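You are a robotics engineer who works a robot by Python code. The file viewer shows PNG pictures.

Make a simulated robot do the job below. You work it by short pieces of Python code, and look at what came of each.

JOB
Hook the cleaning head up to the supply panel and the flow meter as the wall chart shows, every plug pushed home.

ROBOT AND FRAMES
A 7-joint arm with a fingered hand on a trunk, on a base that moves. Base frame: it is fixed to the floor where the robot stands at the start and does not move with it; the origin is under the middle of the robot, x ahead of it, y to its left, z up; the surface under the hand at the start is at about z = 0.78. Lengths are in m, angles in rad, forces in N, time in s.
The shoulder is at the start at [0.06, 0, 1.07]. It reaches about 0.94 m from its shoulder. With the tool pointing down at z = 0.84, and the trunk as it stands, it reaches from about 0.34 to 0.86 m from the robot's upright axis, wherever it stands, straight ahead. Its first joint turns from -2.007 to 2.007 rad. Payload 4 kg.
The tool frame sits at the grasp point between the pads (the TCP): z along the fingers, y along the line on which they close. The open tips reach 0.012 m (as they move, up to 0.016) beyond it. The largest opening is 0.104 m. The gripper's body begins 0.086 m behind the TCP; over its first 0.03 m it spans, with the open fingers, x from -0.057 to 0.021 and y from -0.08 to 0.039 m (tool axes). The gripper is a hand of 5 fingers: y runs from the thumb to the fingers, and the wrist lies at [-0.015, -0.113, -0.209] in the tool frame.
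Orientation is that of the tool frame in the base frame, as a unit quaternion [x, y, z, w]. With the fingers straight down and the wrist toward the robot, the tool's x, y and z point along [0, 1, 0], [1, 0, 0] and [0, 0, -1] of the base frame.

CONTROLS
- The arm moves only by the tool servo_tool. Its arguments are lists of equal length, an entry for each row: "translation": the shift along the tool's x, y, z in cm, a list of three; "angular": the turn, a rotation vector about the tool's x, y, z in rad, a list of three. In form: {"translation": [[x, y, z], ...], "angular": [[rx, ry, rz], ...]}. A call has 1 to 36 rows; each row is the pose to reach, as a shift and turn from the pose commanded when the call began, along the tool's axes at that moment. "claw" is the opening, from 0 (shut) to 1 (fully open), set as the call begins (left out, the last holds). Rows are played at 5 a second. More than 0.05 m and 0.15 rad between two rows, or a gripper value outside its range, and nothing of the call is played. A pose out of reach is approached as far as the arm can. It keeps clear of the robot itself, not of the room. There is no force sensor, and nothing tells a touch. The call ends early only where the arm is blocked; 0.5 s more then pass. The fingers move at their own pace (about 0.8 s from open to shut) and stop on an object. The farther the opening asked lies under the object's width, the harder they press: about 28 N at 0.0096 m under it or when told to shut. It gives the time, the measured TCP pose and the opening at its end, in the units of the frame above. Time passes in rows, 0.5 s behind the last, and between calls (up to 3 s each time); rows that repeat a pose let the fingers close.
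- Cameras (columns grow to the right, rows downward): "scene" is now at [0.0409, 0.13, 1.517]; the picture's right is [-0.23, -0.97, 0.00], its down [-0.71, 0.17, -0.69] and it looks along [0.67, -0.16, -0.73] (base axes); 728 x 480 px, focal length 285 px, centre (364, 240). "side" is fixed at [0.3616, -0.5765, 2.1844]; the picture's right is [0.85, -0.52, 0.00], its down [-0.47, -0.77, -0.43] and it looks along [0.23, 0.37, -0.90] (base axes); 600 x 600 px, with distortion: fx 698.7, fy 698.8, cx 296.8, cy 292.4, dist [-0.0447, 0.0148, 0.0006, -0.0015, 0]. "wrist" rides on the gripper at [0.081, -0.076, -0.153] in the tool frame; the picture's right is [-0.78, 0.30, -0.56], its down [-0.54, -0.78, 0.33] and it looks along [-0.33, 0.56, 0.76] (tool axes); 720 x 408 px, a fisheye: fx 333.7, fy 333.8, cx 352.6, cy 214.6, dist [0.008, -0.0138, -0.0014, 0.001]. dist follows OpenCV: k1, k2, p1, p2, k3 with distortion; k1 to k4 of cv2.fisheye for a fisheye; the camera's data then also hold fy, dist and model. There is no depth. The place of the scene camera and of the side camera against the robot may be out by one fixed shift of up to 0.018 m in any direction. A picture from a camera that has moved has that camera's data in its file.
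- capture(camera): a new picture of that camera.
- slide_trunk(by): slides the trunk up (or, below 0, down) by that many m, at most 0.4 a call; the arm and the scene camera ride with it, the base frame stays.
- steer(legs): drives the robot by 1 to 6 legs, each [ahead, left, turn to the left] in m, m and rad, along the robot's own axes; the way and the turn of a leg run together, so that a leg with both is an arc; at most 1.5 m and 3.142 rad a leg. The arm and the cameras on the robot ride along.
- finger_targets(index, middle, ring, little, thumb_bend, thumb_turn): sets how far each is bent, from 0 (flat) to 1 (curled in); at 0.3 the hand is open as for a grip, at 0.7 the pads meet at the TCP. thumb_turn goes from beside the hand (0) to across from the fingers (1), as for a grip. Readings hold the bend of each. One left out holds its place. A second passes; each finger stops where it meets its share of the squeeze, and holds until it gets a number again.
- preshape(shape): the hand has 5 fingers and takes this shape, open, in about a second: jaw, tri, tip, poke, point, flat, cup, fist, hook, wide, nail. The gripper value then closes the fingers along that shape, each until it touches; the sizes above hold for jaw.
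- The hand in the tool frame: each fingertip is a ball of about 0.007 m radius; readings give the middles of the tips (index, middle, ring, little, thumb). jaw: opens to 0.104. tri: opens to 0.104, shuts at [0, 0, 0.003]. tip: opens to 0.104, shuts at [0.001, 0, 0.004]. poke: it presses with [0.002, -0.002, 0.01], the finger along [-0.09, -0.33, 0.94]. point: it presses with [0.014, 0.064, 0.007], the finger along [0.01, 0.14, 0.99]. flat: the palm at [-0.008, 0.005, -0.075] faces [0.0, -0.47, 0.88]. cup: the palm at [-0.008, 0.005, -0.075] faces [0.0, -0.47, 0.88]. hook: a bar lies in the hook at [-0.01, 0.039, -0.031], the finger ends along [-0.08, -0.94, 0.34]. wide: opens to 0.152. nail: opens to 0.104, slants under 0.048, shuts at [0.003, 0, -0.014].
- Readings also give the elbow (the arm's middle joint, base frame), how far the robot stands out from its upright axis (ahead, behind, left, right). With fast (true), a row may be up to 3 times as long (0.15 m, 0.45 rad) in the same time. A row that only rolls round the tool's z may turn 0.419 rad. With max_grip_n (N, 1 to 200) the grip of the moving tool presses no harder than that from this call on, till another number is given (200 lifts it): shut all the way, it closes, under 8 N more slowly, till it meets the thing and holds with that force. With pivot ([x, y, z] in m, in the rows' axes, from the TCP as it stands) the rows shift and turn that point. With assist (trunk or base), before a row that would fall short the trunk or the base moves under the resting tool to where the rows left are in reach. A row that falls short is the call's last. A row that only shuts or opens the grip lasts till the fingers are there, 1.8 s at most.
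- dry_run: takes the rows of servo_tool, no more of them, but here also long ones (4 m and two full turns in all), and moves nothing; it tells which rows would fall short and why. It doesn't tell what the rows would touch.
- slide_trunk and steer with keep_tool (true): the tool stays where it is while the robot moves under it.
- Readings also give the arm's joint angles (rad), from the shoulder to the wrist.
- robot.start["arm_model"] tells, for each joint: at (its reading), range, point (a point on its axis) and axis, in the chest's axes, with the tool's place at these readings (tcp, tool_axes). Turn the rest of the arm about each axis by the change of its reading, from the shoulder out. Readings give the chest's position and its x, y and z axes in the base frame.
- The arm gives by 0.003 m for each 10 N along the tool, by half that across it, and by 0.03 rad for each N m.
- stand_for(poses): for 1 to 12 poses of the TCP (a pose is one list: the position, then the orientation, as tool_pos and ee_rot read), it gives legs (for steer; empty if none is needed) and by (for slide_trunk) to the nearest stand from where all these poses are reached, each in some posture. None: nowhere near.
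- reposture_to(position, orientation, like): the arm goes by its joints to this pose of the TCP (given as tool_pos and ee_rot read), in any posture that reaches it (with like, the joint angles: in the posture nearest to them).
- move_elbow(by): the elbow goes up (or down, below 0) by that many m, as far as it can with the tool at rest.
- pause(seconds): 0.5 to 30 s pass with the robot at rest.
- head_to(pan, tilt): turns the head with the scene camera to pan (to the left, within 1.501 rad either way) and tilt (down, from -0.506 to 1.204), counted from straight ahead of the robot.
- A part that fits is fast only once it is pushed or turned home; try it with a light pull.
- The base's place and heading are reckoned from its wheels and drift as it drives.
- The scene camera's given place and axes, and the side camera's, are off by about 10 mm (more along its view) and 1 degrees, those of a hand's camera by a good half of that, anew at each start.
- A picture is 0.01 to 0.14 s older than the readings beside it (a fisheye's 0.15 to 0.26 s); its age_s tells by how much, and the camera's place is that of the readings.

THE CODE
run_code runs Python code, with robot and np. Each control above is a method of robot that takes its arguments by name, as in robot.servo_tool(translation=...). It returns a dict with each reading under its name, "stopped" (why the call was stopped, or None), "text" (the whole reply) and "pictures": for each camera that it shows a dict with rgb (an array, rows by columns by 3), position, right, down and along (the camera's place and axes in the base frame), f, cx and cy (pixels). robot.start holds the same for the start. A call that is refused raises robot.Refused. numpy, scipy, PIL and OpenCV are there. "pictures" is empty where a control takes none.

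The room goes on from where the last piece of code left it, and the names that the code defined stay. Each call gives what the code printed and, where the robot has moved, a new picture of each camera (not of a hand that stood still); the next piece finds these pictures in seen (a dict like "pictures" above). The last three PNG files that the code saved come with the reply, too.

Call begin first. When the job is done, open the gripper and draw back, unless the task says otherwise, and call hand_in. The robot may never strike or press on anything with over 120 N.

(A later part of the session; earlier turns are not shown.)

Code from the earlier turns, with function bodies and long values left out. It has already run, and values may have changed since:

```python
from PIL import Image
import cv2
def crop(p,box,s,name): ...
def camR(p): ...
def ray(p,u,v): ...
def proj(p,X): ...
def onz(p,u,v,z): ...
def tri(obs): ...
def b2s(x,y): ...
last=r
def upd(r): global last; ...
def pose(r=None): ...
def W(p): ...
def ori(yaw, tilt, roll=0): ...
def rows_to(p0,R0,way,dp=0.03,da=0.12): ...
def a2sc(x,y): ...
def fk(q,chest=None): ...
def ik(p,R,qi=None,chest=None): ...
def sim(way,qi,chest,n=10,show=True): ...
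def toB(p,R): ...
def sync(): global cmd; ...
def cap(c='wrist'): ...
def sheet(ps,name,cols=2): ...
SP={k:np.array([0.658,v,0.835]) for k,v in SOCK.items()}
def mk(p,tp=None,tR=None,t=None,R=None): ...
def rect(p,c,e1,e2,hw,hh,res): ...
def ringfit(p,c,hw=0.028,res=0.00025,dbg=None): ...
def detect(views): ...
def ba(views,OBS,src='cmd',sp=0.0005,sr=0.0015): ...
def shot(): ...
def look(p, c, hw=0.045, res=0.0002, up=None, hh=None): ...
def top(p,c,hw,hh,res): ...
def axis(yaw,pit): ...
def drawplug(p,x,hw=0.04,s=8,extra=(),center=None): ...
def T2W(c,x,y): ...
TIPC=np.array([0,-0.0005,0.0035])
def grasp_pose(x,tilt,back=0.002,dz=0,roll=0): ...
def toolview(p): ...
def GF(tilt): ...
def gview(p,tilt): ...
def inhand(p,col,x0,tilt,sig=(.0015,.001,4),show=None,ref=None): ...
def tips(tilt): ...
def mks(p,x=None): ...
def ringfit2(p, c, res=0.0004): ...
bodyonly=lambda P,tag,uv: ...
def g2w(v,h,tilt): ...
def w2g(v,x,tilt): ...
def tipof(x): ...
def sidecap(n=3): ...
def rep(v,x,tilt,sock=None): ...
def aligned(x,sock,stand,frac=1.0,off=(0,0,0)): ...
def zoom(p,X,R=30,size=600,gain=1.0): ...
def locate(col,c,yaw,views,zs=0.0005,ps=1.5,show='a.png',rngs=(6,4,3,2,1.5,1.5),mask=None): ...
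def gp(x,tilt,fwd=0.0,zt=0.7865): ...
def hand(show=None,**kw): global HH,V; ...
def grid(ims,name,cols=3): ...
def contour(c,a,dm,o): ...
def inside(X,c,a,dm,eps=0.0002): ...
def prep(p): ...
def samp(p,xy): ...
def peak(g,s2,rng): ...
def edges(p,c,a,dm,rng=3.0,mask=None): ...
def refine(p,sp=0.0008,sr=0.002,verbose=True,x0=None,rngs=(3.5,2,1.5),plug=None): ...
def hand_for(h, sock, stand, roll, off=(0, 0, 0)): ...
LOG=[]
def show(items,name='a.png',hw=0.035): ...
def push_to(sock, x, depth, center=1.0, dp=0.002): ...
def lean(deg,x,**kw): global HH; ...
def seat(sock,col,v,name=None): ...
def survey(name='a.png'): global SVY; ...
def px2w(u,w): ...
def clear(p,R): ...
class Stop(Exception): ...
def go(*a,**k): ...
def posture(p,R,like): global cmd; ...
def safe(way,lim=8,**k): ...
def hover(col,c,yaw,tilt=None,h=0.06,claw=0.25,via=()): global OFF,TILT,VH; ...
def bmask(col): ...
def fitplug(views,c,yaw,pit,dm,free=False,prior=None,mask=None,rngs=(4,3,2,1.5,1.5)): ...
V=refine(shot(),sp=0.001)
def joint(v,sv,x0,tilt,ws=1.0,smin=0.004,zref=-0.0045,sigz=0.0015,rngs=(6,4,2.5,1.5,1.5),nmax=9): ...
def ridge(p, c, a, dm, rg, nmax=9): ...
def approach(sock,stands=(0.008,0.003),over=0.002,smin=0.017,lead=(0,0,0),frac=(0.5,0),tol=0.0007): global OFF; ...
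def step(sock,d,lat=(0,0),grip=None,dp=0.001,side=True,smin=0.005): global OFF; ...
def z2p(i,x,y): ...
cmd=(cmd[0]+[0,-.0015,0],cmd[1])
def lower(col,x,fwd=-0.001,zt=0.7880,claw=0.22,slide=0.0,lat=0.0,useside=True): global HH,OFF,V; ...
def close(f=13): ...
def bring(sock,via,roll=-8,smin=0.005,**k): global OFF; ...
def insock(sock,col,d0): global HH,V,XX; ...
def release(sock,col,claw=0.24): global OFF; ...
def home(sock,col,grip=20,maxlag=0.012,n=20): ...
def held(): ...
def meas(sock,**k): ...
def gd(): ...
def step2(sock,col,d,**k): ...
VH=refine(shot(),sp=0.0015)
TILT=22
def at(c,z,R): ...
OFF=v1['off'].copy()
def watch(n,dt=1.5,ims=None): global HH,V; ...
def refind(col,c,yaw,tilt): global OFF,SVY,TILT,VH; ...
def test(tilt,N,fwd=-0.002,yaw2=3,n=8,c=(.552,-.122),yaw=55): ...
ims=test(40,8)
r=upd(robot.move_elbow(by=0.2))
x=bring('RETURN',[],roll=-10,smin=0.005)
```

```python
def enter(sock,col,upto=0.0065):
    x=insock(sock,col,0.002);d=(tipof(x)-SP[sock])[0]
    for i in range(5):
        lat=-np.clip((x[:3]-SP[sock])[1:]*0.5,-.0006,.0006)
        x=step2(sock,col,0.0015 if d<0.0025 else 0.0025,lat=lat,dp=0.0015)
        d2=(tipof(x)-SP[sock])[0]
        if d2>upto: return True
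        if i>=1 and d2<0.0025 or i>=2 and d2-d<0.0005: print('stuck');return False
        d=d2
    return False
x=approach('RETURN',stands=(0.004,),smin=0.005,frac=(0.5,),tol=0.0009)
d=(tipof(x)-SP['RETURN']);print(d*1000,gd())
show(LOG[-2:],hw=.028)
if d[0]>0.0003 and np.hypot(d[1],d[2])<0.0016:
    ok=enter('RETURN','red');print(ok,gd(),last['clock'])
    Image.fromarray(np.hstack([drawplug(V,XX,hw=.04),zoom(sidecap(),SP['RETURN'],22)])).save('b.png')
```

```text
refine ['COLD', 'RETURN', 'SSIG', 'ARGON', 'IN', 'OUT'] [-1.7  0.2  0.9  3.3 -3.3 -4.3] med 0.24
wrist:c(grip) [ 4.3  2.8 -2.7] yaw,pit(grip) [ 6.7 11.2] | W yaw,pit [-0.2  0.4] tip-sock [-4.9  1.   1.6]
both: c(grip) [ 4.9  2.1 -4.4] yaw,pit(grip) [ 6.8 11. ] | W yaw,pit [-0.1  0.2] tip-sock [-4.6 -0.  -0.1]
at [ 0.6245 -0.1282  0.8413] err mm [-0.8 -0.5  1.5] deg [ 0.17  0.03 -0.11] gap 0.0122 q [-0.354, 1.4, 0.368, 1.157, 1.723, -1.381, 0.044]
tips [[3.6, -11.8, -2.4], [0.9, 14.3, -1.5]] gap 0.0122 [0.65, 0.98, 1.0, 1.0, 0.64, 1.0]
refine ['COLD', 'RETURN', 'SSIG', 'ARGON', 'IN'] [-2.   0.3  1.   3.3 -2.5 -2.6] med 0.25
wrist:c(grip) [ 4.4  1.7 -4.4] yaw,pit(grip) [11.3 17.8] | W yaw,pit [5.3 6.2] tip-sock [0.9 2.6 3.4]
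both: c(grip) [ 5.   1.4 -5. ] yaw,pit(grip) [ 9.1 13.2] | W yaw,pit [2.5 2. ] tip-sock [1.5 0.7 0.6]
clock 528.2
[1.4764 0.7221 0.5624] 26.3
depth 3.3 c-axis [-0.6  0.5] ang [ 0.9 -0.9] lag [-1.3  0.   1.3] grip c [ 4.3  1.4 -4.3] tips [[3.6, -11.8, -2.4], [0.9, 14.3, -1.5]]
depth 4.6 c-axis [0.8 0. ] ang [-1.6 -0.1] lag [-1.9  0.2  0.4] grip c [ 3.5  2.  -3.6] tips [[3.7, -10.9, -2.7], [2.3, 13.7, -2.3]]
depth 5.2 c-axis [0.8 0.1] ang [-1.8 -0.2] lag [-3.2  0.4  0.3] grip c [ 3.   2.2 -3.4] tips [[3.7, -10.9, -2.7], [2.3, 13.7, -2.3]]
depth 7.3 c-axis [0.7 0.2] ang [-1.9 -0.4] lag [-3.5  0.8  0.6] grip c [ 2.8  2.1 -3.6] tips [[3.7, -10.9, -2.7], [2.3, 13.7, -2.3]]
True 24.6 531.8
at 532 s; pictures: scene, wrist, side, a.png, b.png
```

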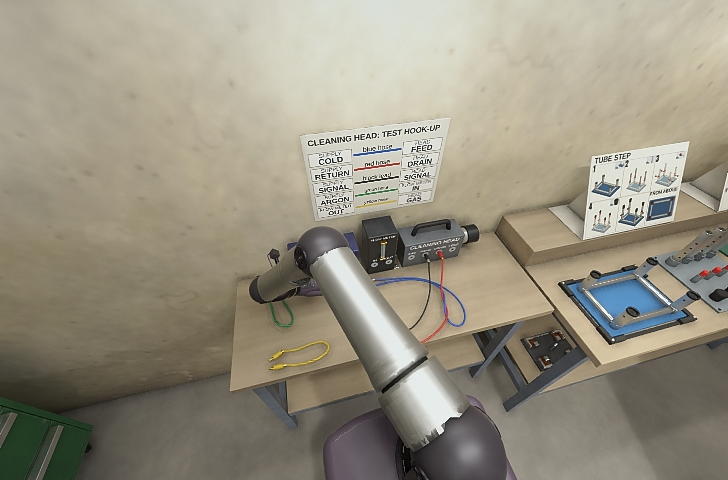

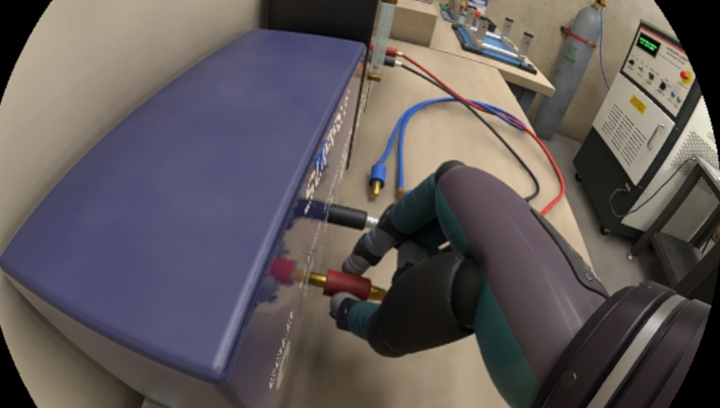

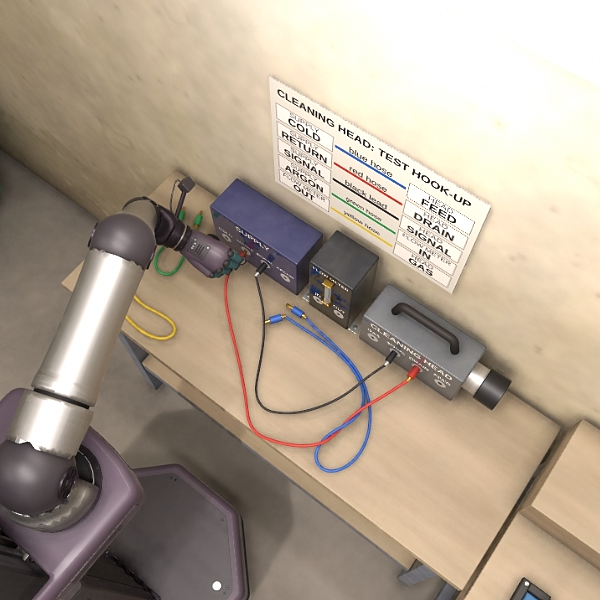

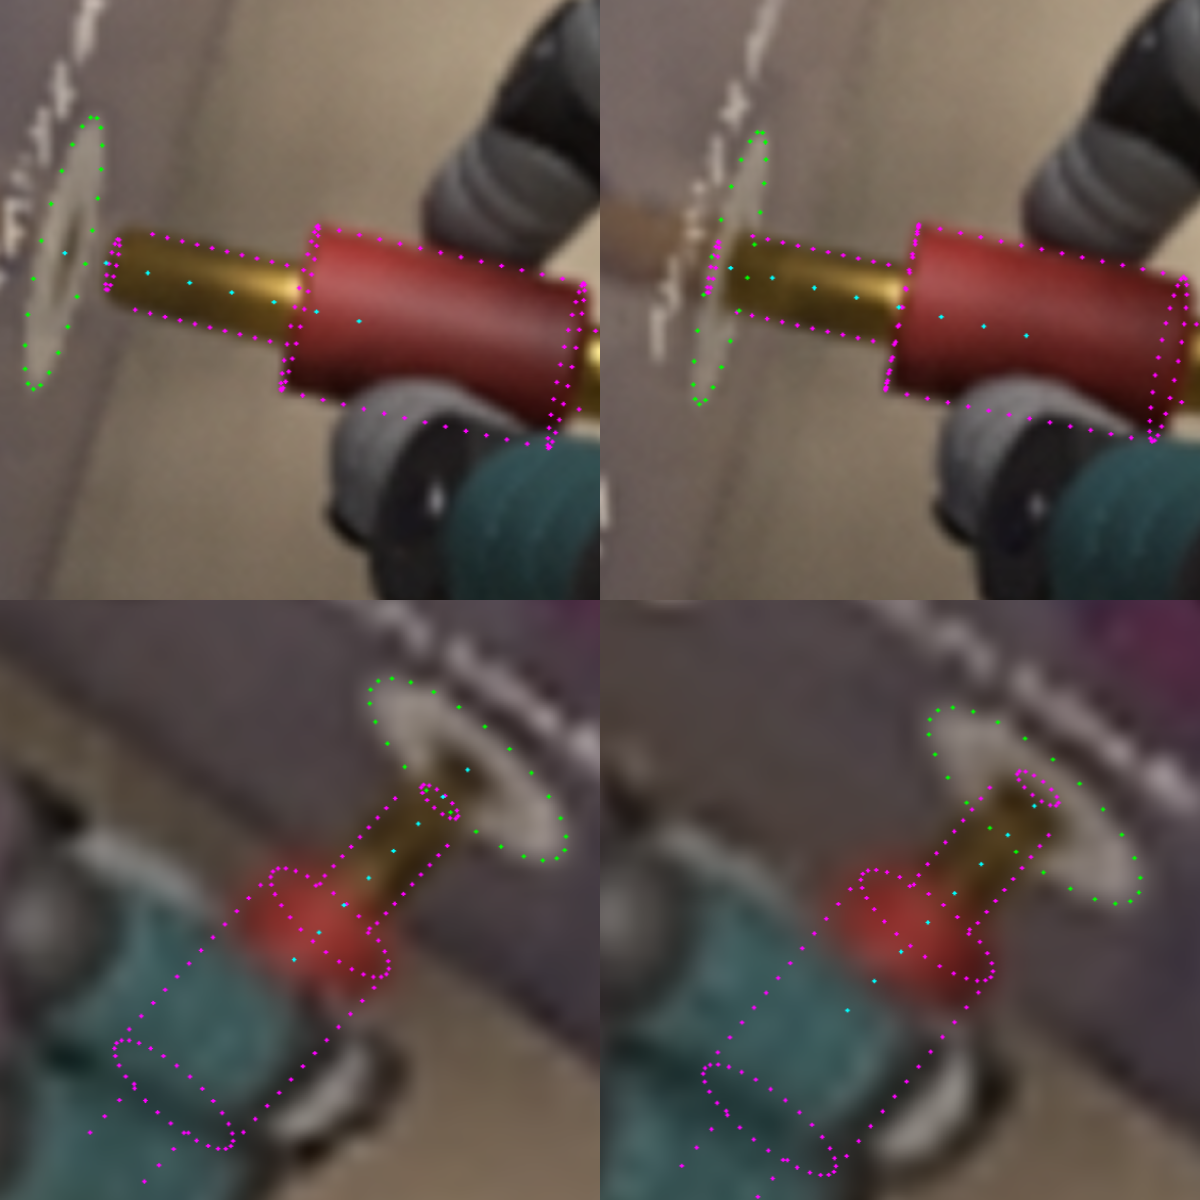

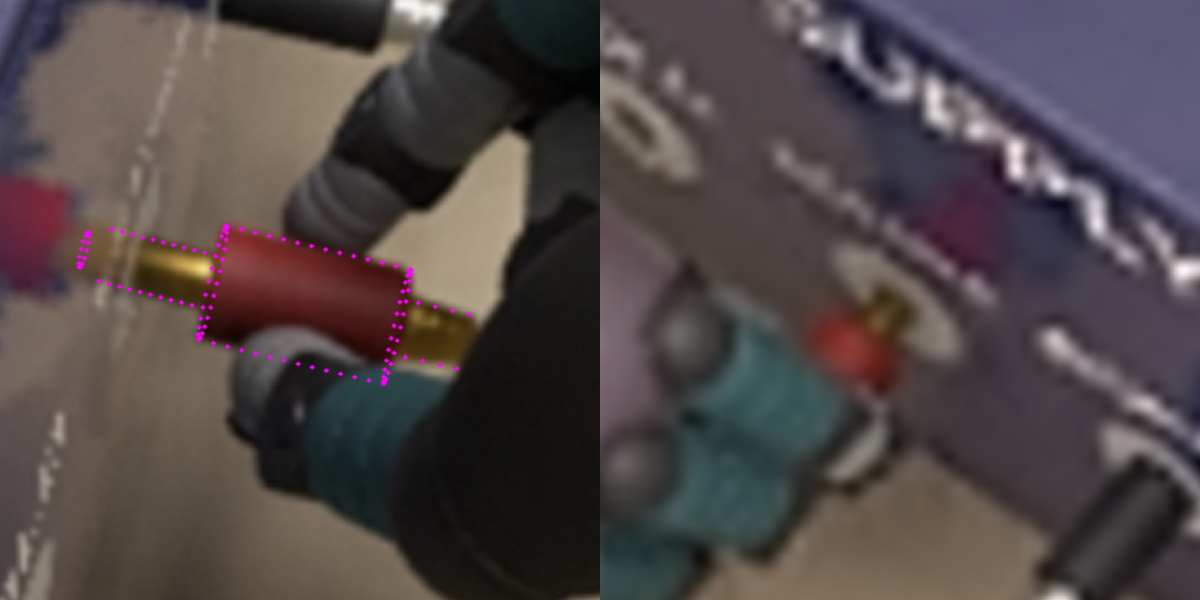

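```python
lean(7,XX)
ok=home('RETURN','red');print(ok,gd())
Image.fromarray(np.hstack([drawplug(V,XX,hw=.04),zoom(sidecap(),SP['RETURN'],22)])).save('a.png')
```

```text
at [ 0.6334 -0.128   0.8393] err mm [-0.6  0.2  0.2] deg [ 0.18  0.2  -0.19] gap 0.011 q [-0.379, 1.412, 0.328, 1.183, 1.653, -1.347, 0.182]
depth 9.6 c-axis [-0.1 -0.1] ang [0.1 0.3] lag [-3.5  0.4  0.5] grip c [ 3.   1.8 -3.9] tips [[3.6, -9.8, -2.7], [1.3, 13.2, -1.7]]
depth 9.9 c-axis [0.4 0.2] ang [-1.2 -0.4] lag [-4.6  0.7  0.8] grip c [ 2.5  1.9 -3.9] tips [[3.6, -9.8, -2.7], [1.3, 13.2, -1.7]]
depth 10.4 c-axis [0.3 0.3] ang [-1.2 -0.5] lag [-5.8  0.9  1.1] grip c [ 2.1  1.7 -4.2] tips [[3.0, -10.6, -2.3], [1.3, 13.2, -1.7]]
depth 11.4 c-axis [0.4 0.7] ang [-1.9 -1.6] lag [-6.5  1.   1.5] grip c [ 1.9  1.6 -4.1] tips [[3.0, -10.6, -2.3], [1.3, 13.2, -1.7]]
depth 12.5 c-axis [0.3 0.6] ang [-1.7 -1.3] lag [-7.3  1.   1.4] grip c [ 1.8  1.5 -4.3] tips [[3.0, -10.6, -2.3], [0.3, 13.4, -2.4]]
depth 15.7 c-axis [0.2 0.4] ang [-1.2 -1.2] lag [-6.6  1.   1.7] grip c [ 2.3  1.6 -4.7] tips [[2.9, -10.2, -2.7], [1.2, 13.0, -2.0]]
depth 16.9 c-axis [0.3 0.2] ang [-1.2 -0.8] lag [-6.9  0.9  1.2] grip c [ 1.7  1.6 -4.3] tips [[2.9, -10.7, -2.9], [1.2, 13.0, -2.0]]
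depth 16.7 c-axis [0.  0.2] ang [-1.1 -0.3] lag [-8.1  1.2  2. ] grip c [ 1.7  1.2 -5.2] tips [[2.9, -10.7, -2.9], [1.2, 13.0, -2.0]]
HOME
True 23.8
at 539 s; pictures: scene, wrist, side, a.png
```

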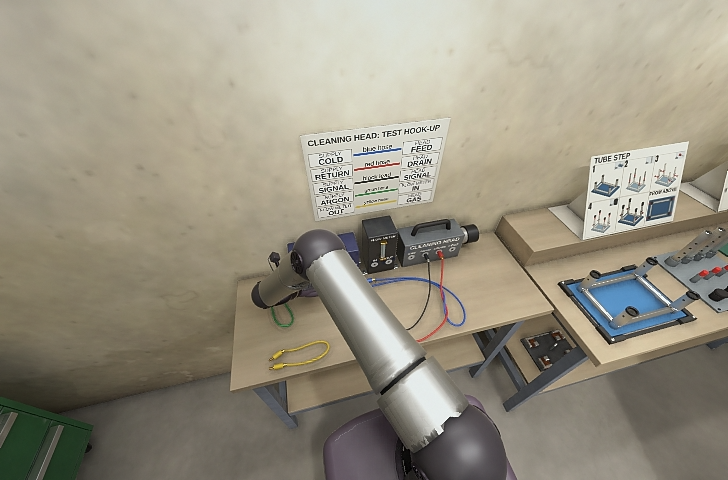

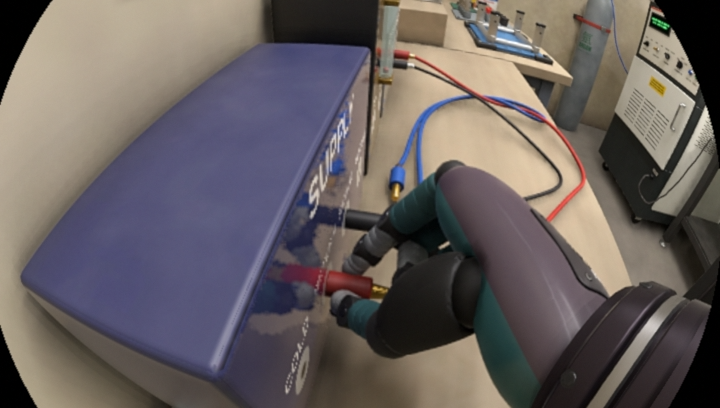

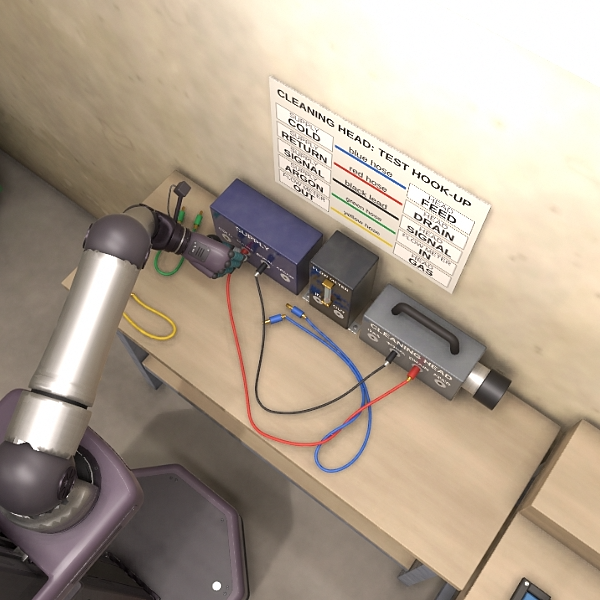

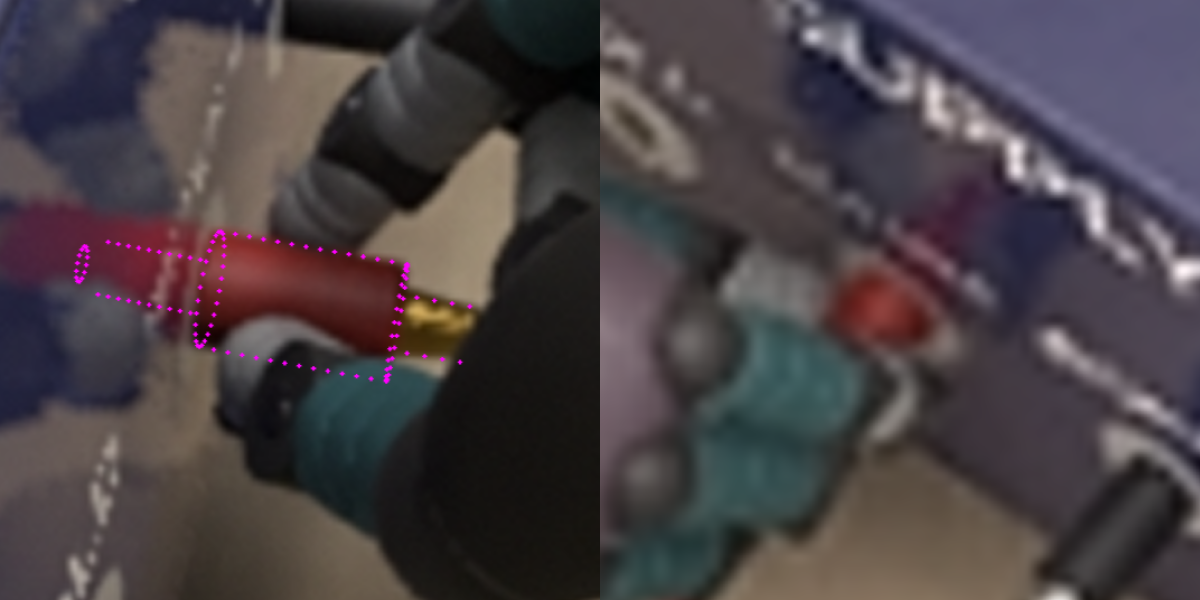

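```python
x=step2('RETURN','red',0.001,lat=(0,-.0005))
release('RETURN','red',claw=0.2)
```

```text
depth 16.8 c-axis [0.2 0.3] ang [-1.4 -0.7] lag [-8.4  1.5  2.6] grip c [ 1.1  1.  -5.2] tips [[4.6, -11.2, -1.8], [-0.1, 12.7, -2.5]]
depth 16.8 c-axis [0.2 0.1] ang [-1.3 -0.3] lag [1.4 0.6 2.5] grip c [ 1.6  1.9 -5.2] tips [[2.8, -9.9, -1.6], [1.1, 13.5, -0.9]]
refine ['COLD', 'RETURN', 'SSIG', 'ARGON', 'IN', 'OUT'] [-1.1  0.6  1.8  6.3  0.3 -1.7] med 0.26
RETURN gap body-ring mm 0.8 [-0.4  0.1] 0.07 32
at 545 s; pictures: scene, wrist, side, b.png
```

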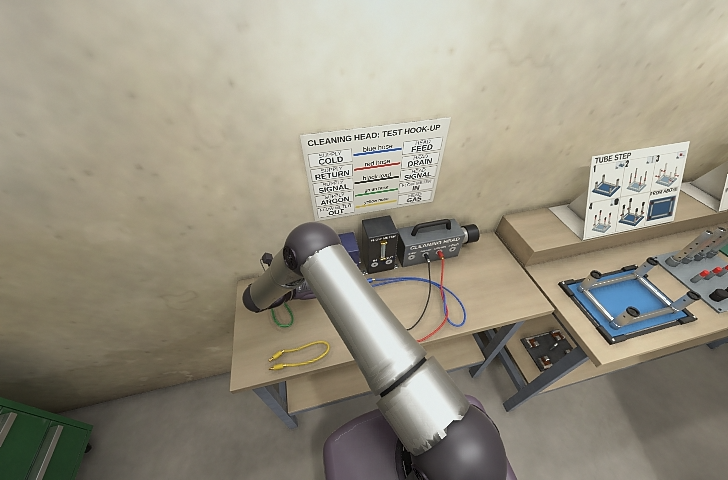

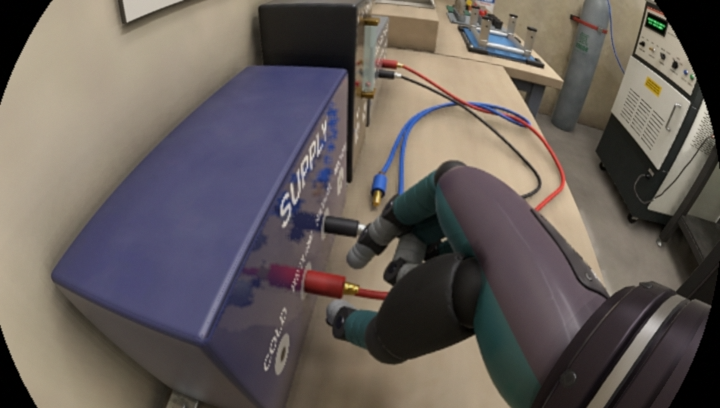

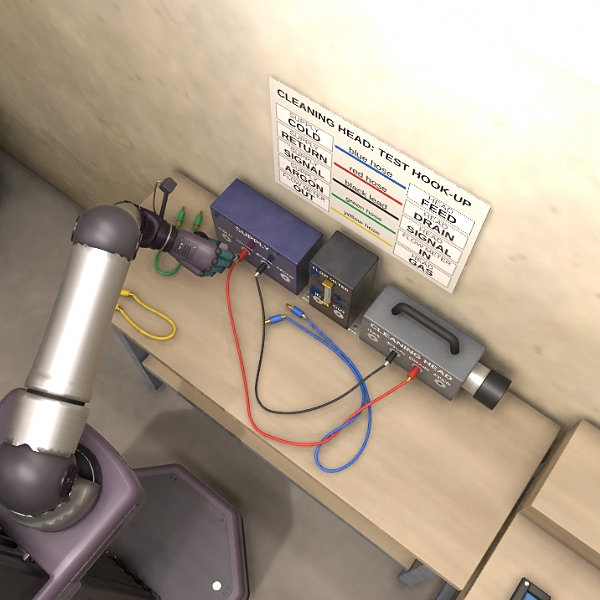

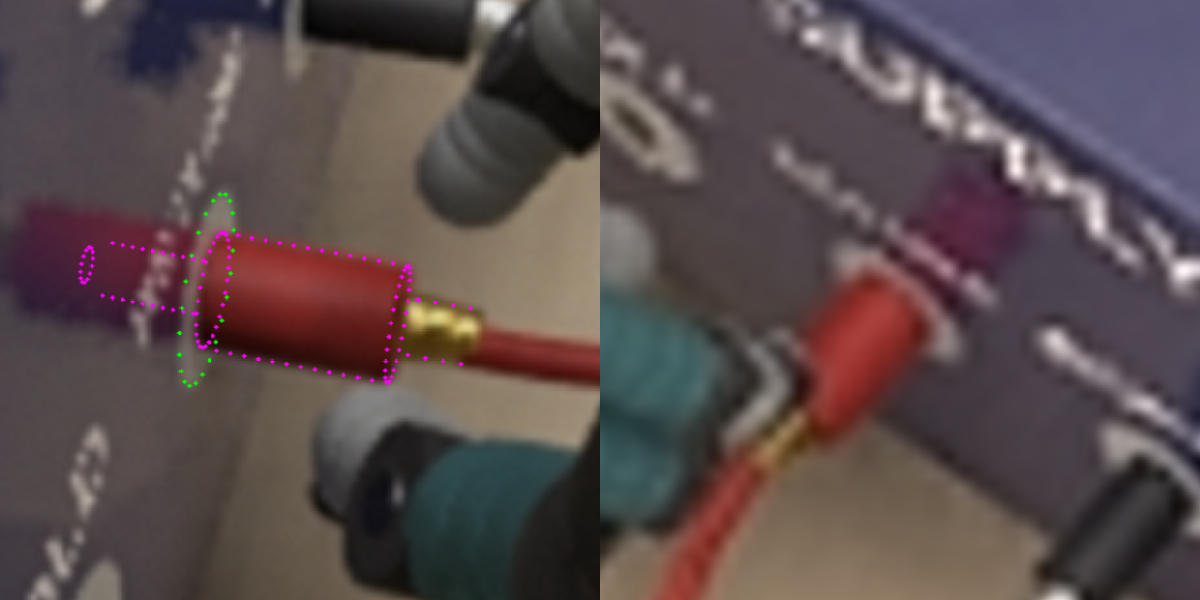

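```python
safe([(cmd[0]+[-.04,0,.04],None),((.47,-.05,.97),ori(20,40))],lim=-3,hold=1)
survey('a.png')
Image.fromarray(top(SVY,(.50,-.47,.784),.22,.15,.00025)).save('b.png')
```

```text
at [ 0.4686 -0.0499  0.9716] err mm [-1.4  0.1  1.6] deg [ 0.1   0.03 -0.17] gap 0.0238 q [-0.452, 0.843, 0.478, 2.047, 1.449, -1.197, 0.525]
at 547 s; pictures: scene, wrist, side, a.png, b.png
```

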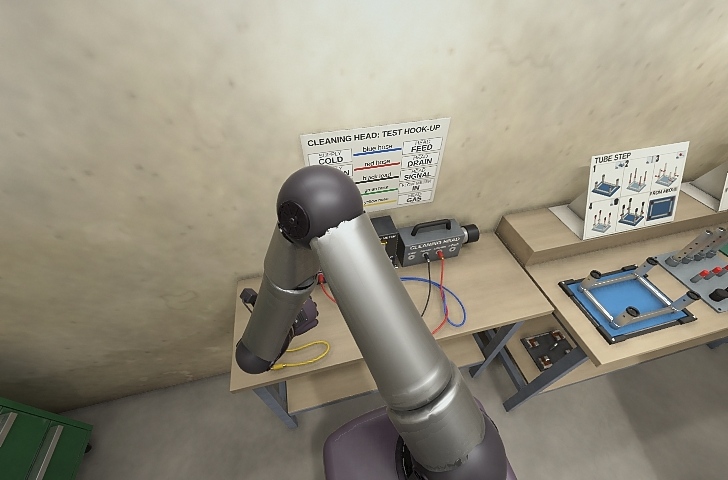

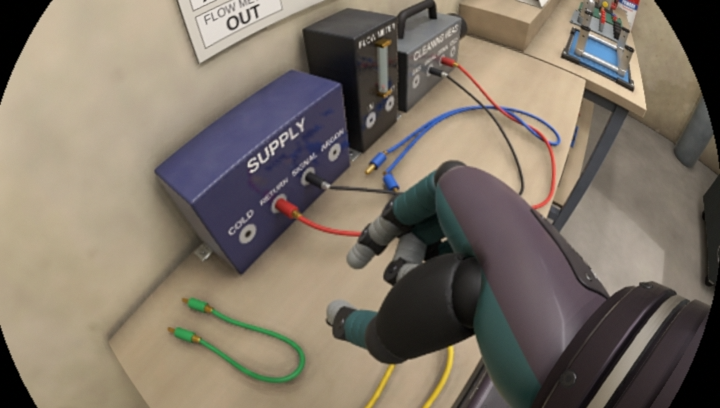

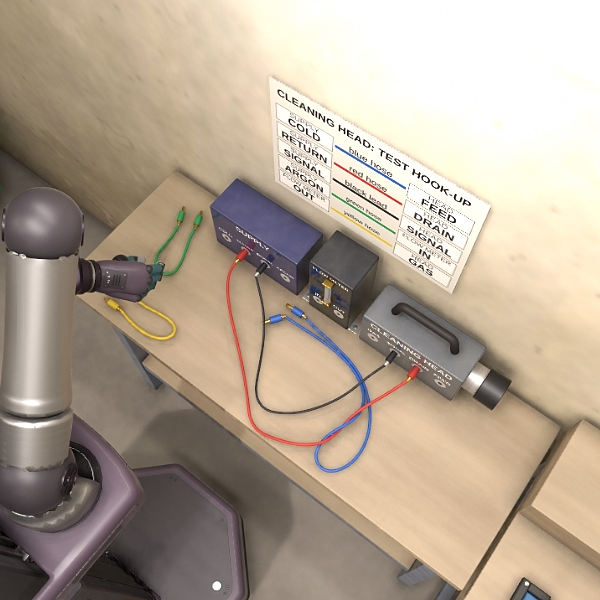

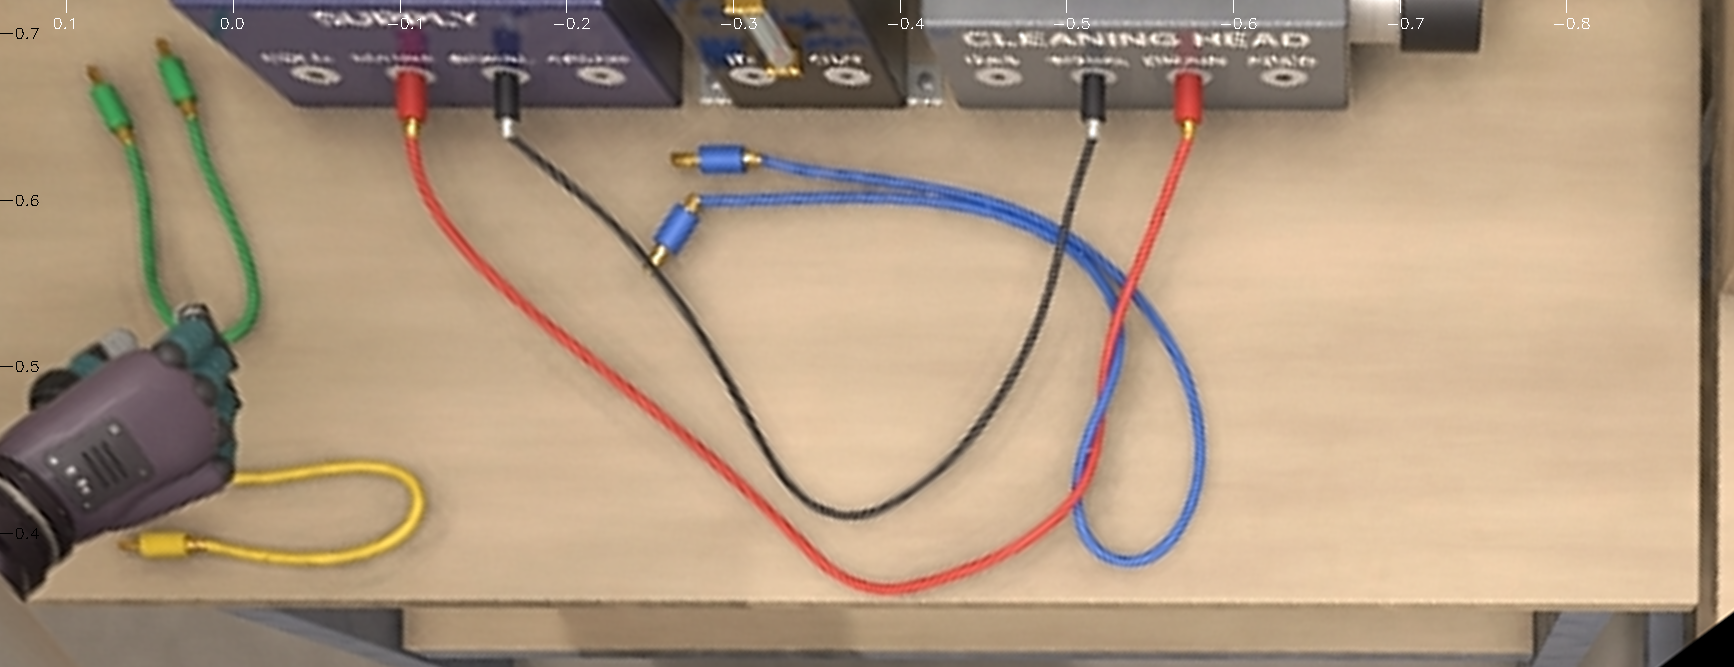

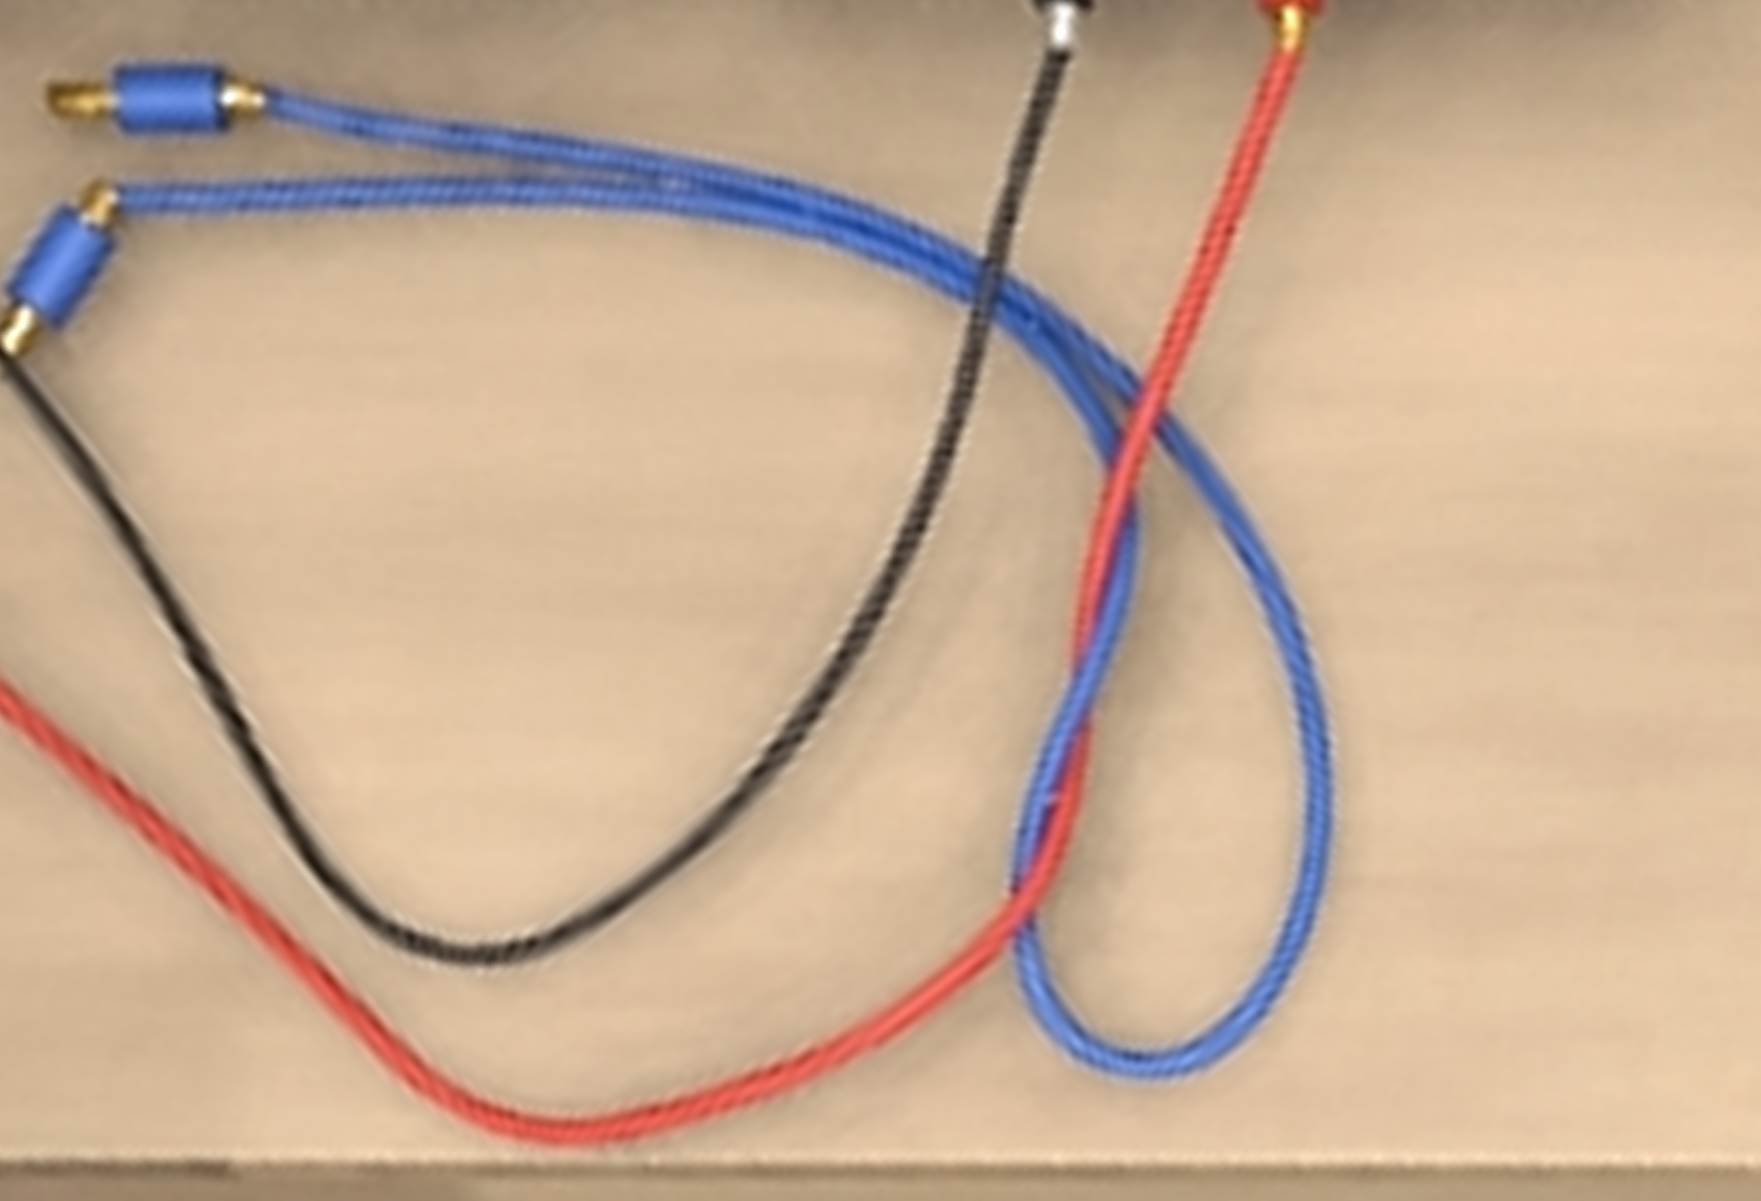

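```python
TILT=22;R=ori(10,22,0)
c=np.array([.465,-.553,0])
way=[((.46,-.3,.95),ori(10,30)),at(c,.87,R),at(c,.82,R)]
T,A=rows_to(cmd[0],cmd[1],way+[at(c,.789,R),at((.475,-.80,0),.789,R)],0.1,0.3);print(robot.dry_run(translation=T,angular=A)['text'])
safe(way,claw=0.03,max_grip_n=5,dp=0.03,hold=1);tips(22)
v=refine(shot(),sp=.002);OFF=v['off'].copy()
Image.fromarray(top(v,(.47,-.56,.784),.12,.12,.0004)).save('a.png')
print(v['ep'],v['ep']+v['eR']@TIPC)
```

```text
every row is in reach
fingertips at the last pose, as now bent (base frame): [[0.74, -0.589, 0.787], [0.705, -0.584, 0.833], [0.688, -0.591, 0.833], [0.676, -0.597, 0.835], [0.72, -0.558, 0.788]]
at [ 0.4619 -0.5536  0.8221] err mm [-1.9  0.1 -1.1] deg [ 0.12 -0.02 -0.33] gap 0.0034 q [0.565, 1.11, -0.017, 1.925, 0.384, -0.63, 0.559]
tips [[2.8, -8.7, -3.4], [1.5, 10.5, -2.4]] gap 0.0034 [0.68, 0.93, 0.95, 0.96, 0.69, 1.0]
refine ['GAS', 'HSIG', 'DRAIN', 'FEED'] [-2.4 -0.5 -0.2  7.7  1.4 -3.2] med 0.08
[ 0.4614 -0.5542  0.823 ] [ 0.4626 -0.5535  0.8198]
at 553 s; pictures: scene, wrist, side, a.png
```

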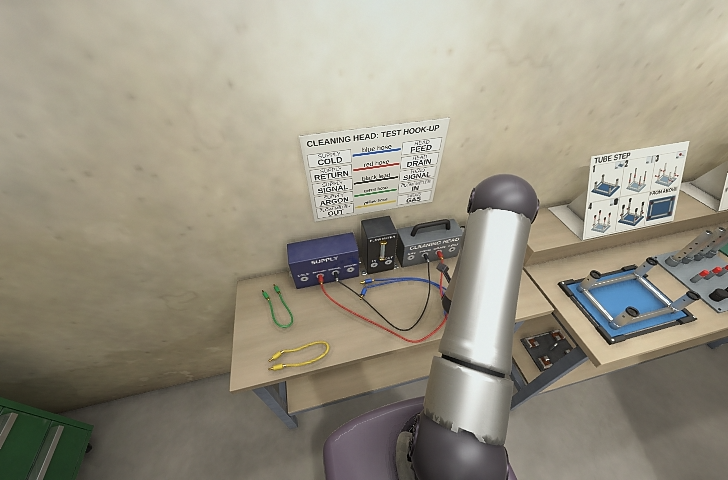

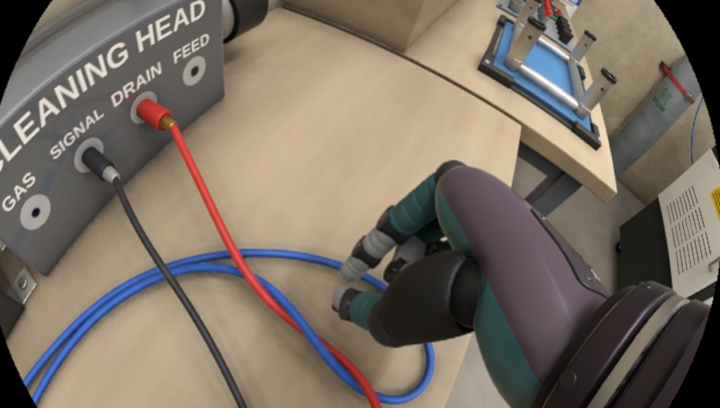

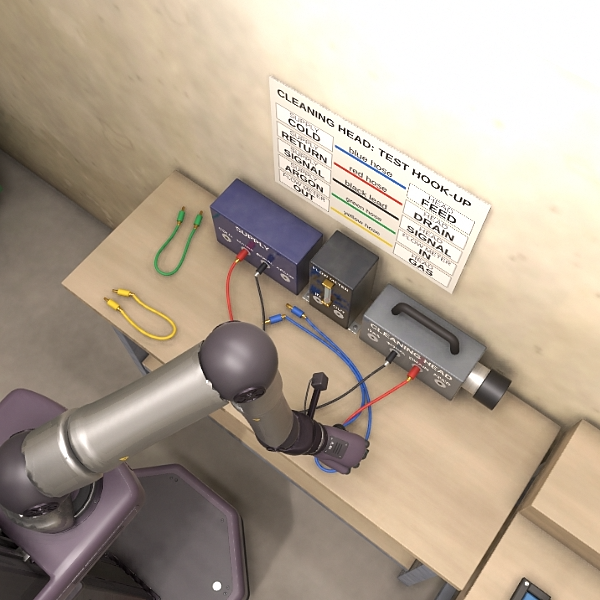

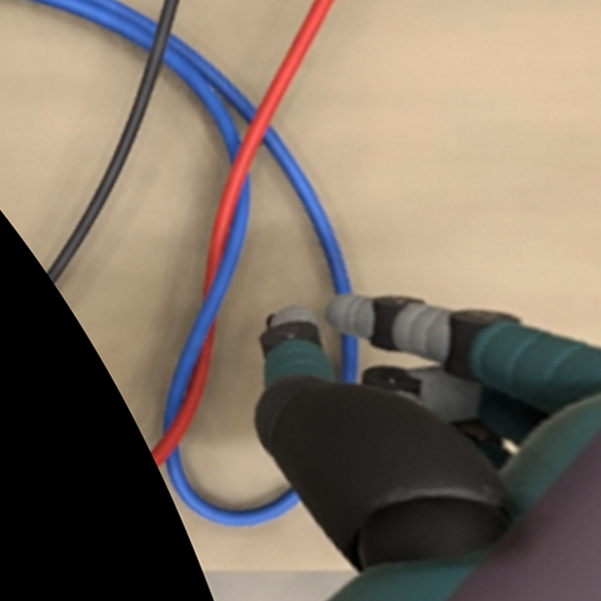

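```python
p=cmd[0].copy();p[2]=.7928-OFF[2]
go([(p+[0,0,.008],None),(p,None)],dp=.008,hold=0)
go((p+[.005,-.12,0],None),dp=.012,hold=1)
v=refine(shot(),sp=.002);print(v['ep'])
Image.fromarray(top(sidecap(),(.52,-.56,.784),.33,.18,.0005)).save('a.png')
```

```text
at [ 0.4613 -0.5533  0.7926] err mm [-2.5  0.4 -0.4] deg [ 0.12 -0.02 -0.33] gap 0.0034 q [0.571, 1.199, -0.01, 1.874, 0.372, -0.667, 0.574]
at [ 0.4651 -0.6735  0.7924] err mm [-3.7  0.2 -0.6] deg [ 0.25 -0.04 -0.42] gap 0.0034 q [0.787, 1.241, -0.03, 1.609, 0.159, -0.443, 0.571]
refine ['FEED'] [-3.3 -0.3 -0.5  7.6  1.4 -3.2] med 0.12
[ 0.4655 -0.674   0.7926]
at 558 s; pictures: scene, wrist, side, a.png
```

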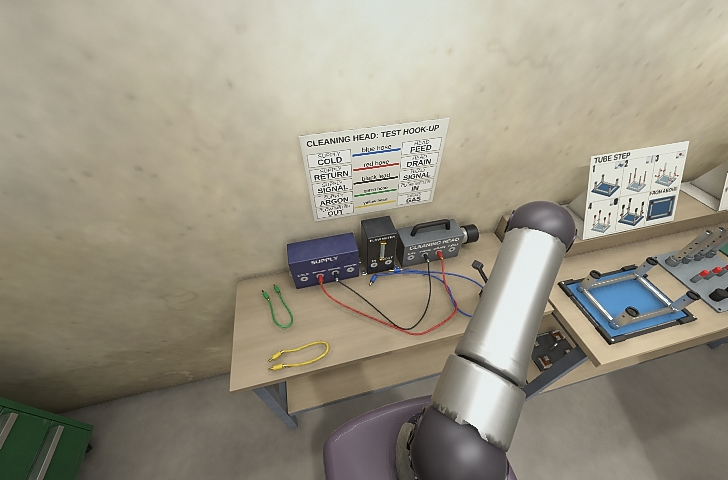

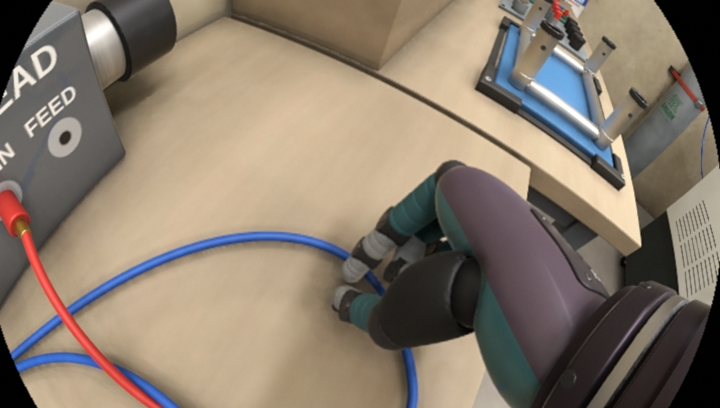

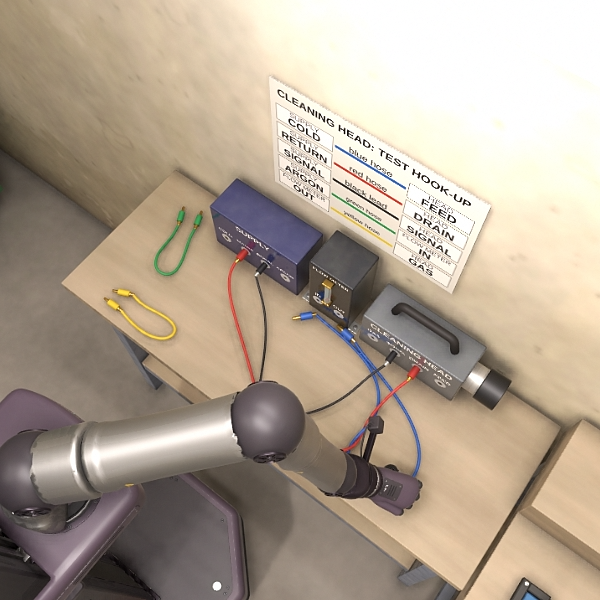

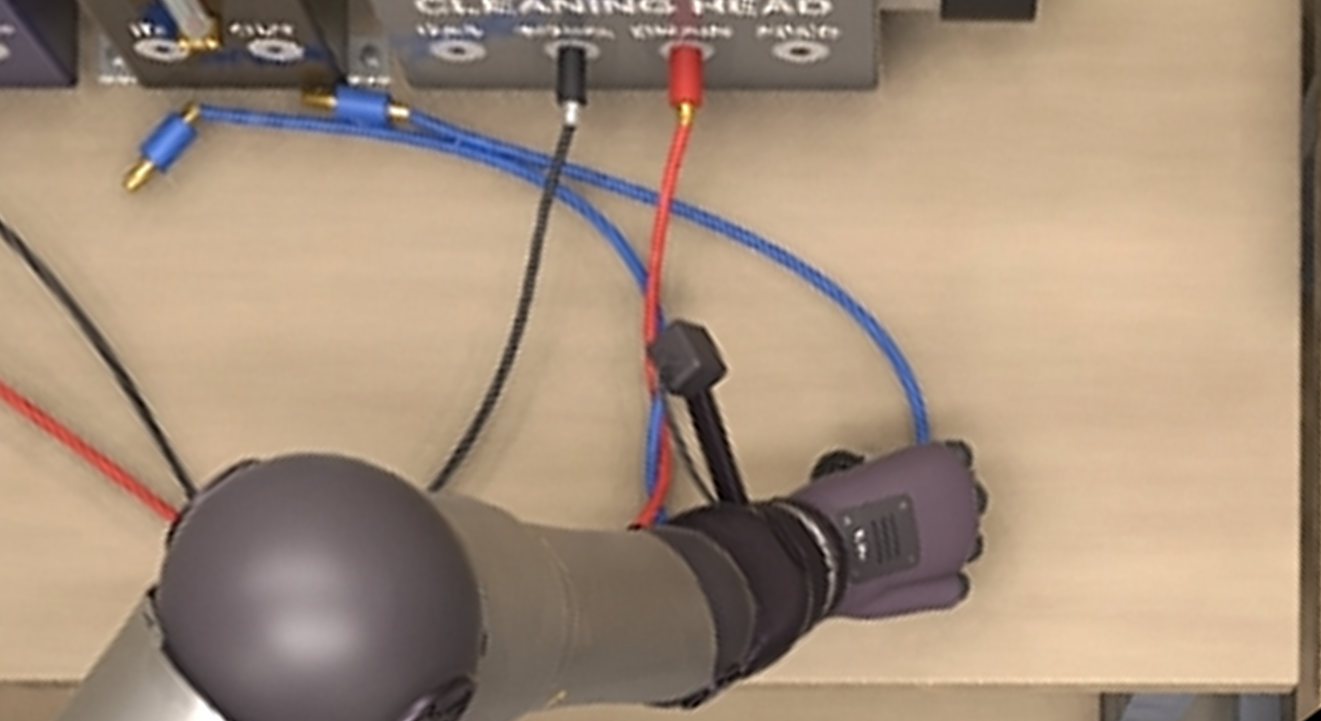

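```python
for yw,tl,rl in [(10,22,0),(0,22,0),(10,15,10),(0,15,15),(-15,22,10),(30,22,10)]:
    p,R=at((.45,-.83,0),.7893,ori(yw,tl,rl));q,e=ik(p,R,last['joint angles']);print(yw,tl,rl,q.round(2),round(e,4))
```

```text
10 22 0 [ 1.09  1.4   0.1   1.13 -0.18 -0.11  0.6 ] 0.0
0 22 0 [ 0.93  1.39 -0.09  1.16  0.31 -0.13  0.45] 0.0
10 15 10 [1.01 1.42 0.   0.95 0.09 0.25 0.4 ] 0.0
0 15 15 [ 0.98  1.43 -0.05  0.89  0.02  0.37  0.69] 0.0
-15 22 10 [ 0.83  1.4  -0.25  1.07  0.02  0.14  1.16] 0.0
30 22 10 [ 0.99  1.51 -0.27  0.81 -1.98 -0.57  2.46] 0.0001
at 558 s; pictures: none, as the robot has not moved
```

```python
R=ori(5,24,-12);p,_=at((.445,-.835,0),.7912,R);q,e=ik(p,R,last['joint angles']);print(q.round(2))
go((p,R),dp=.012,hold=1)
safe([(p+[0,.03,.005],R),(p+[0,.04,.06],R),((.42,-.70,.96),ori(10,35,-10))],dp=.02,hold=1)
survey('a.png')
```

```text
[ 0.98  1.41 -0.02  1.24  0.11 -0.45  0.48]
at [ 0.4404 -0.8337  0.7942] err mm [-3.2  1.3 -0.2] deg [ 0.04 -0.05  0.07] gap 0.0055 q [0.953, 1.403, -0.079, 1.255, 0.072, -0.454, 0.571]
at [ 0.4177 -0.701   0.958 ] err mm [-2.3 -1.  -2. ] deg [-0.01  0.12 -0.24] gap 0.003 q [1.089, 0.869, 0.106, 1.944, -0.204, -0.661, 0.717]
at 565 s; pictures: scene, wrist, side, a.png
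```

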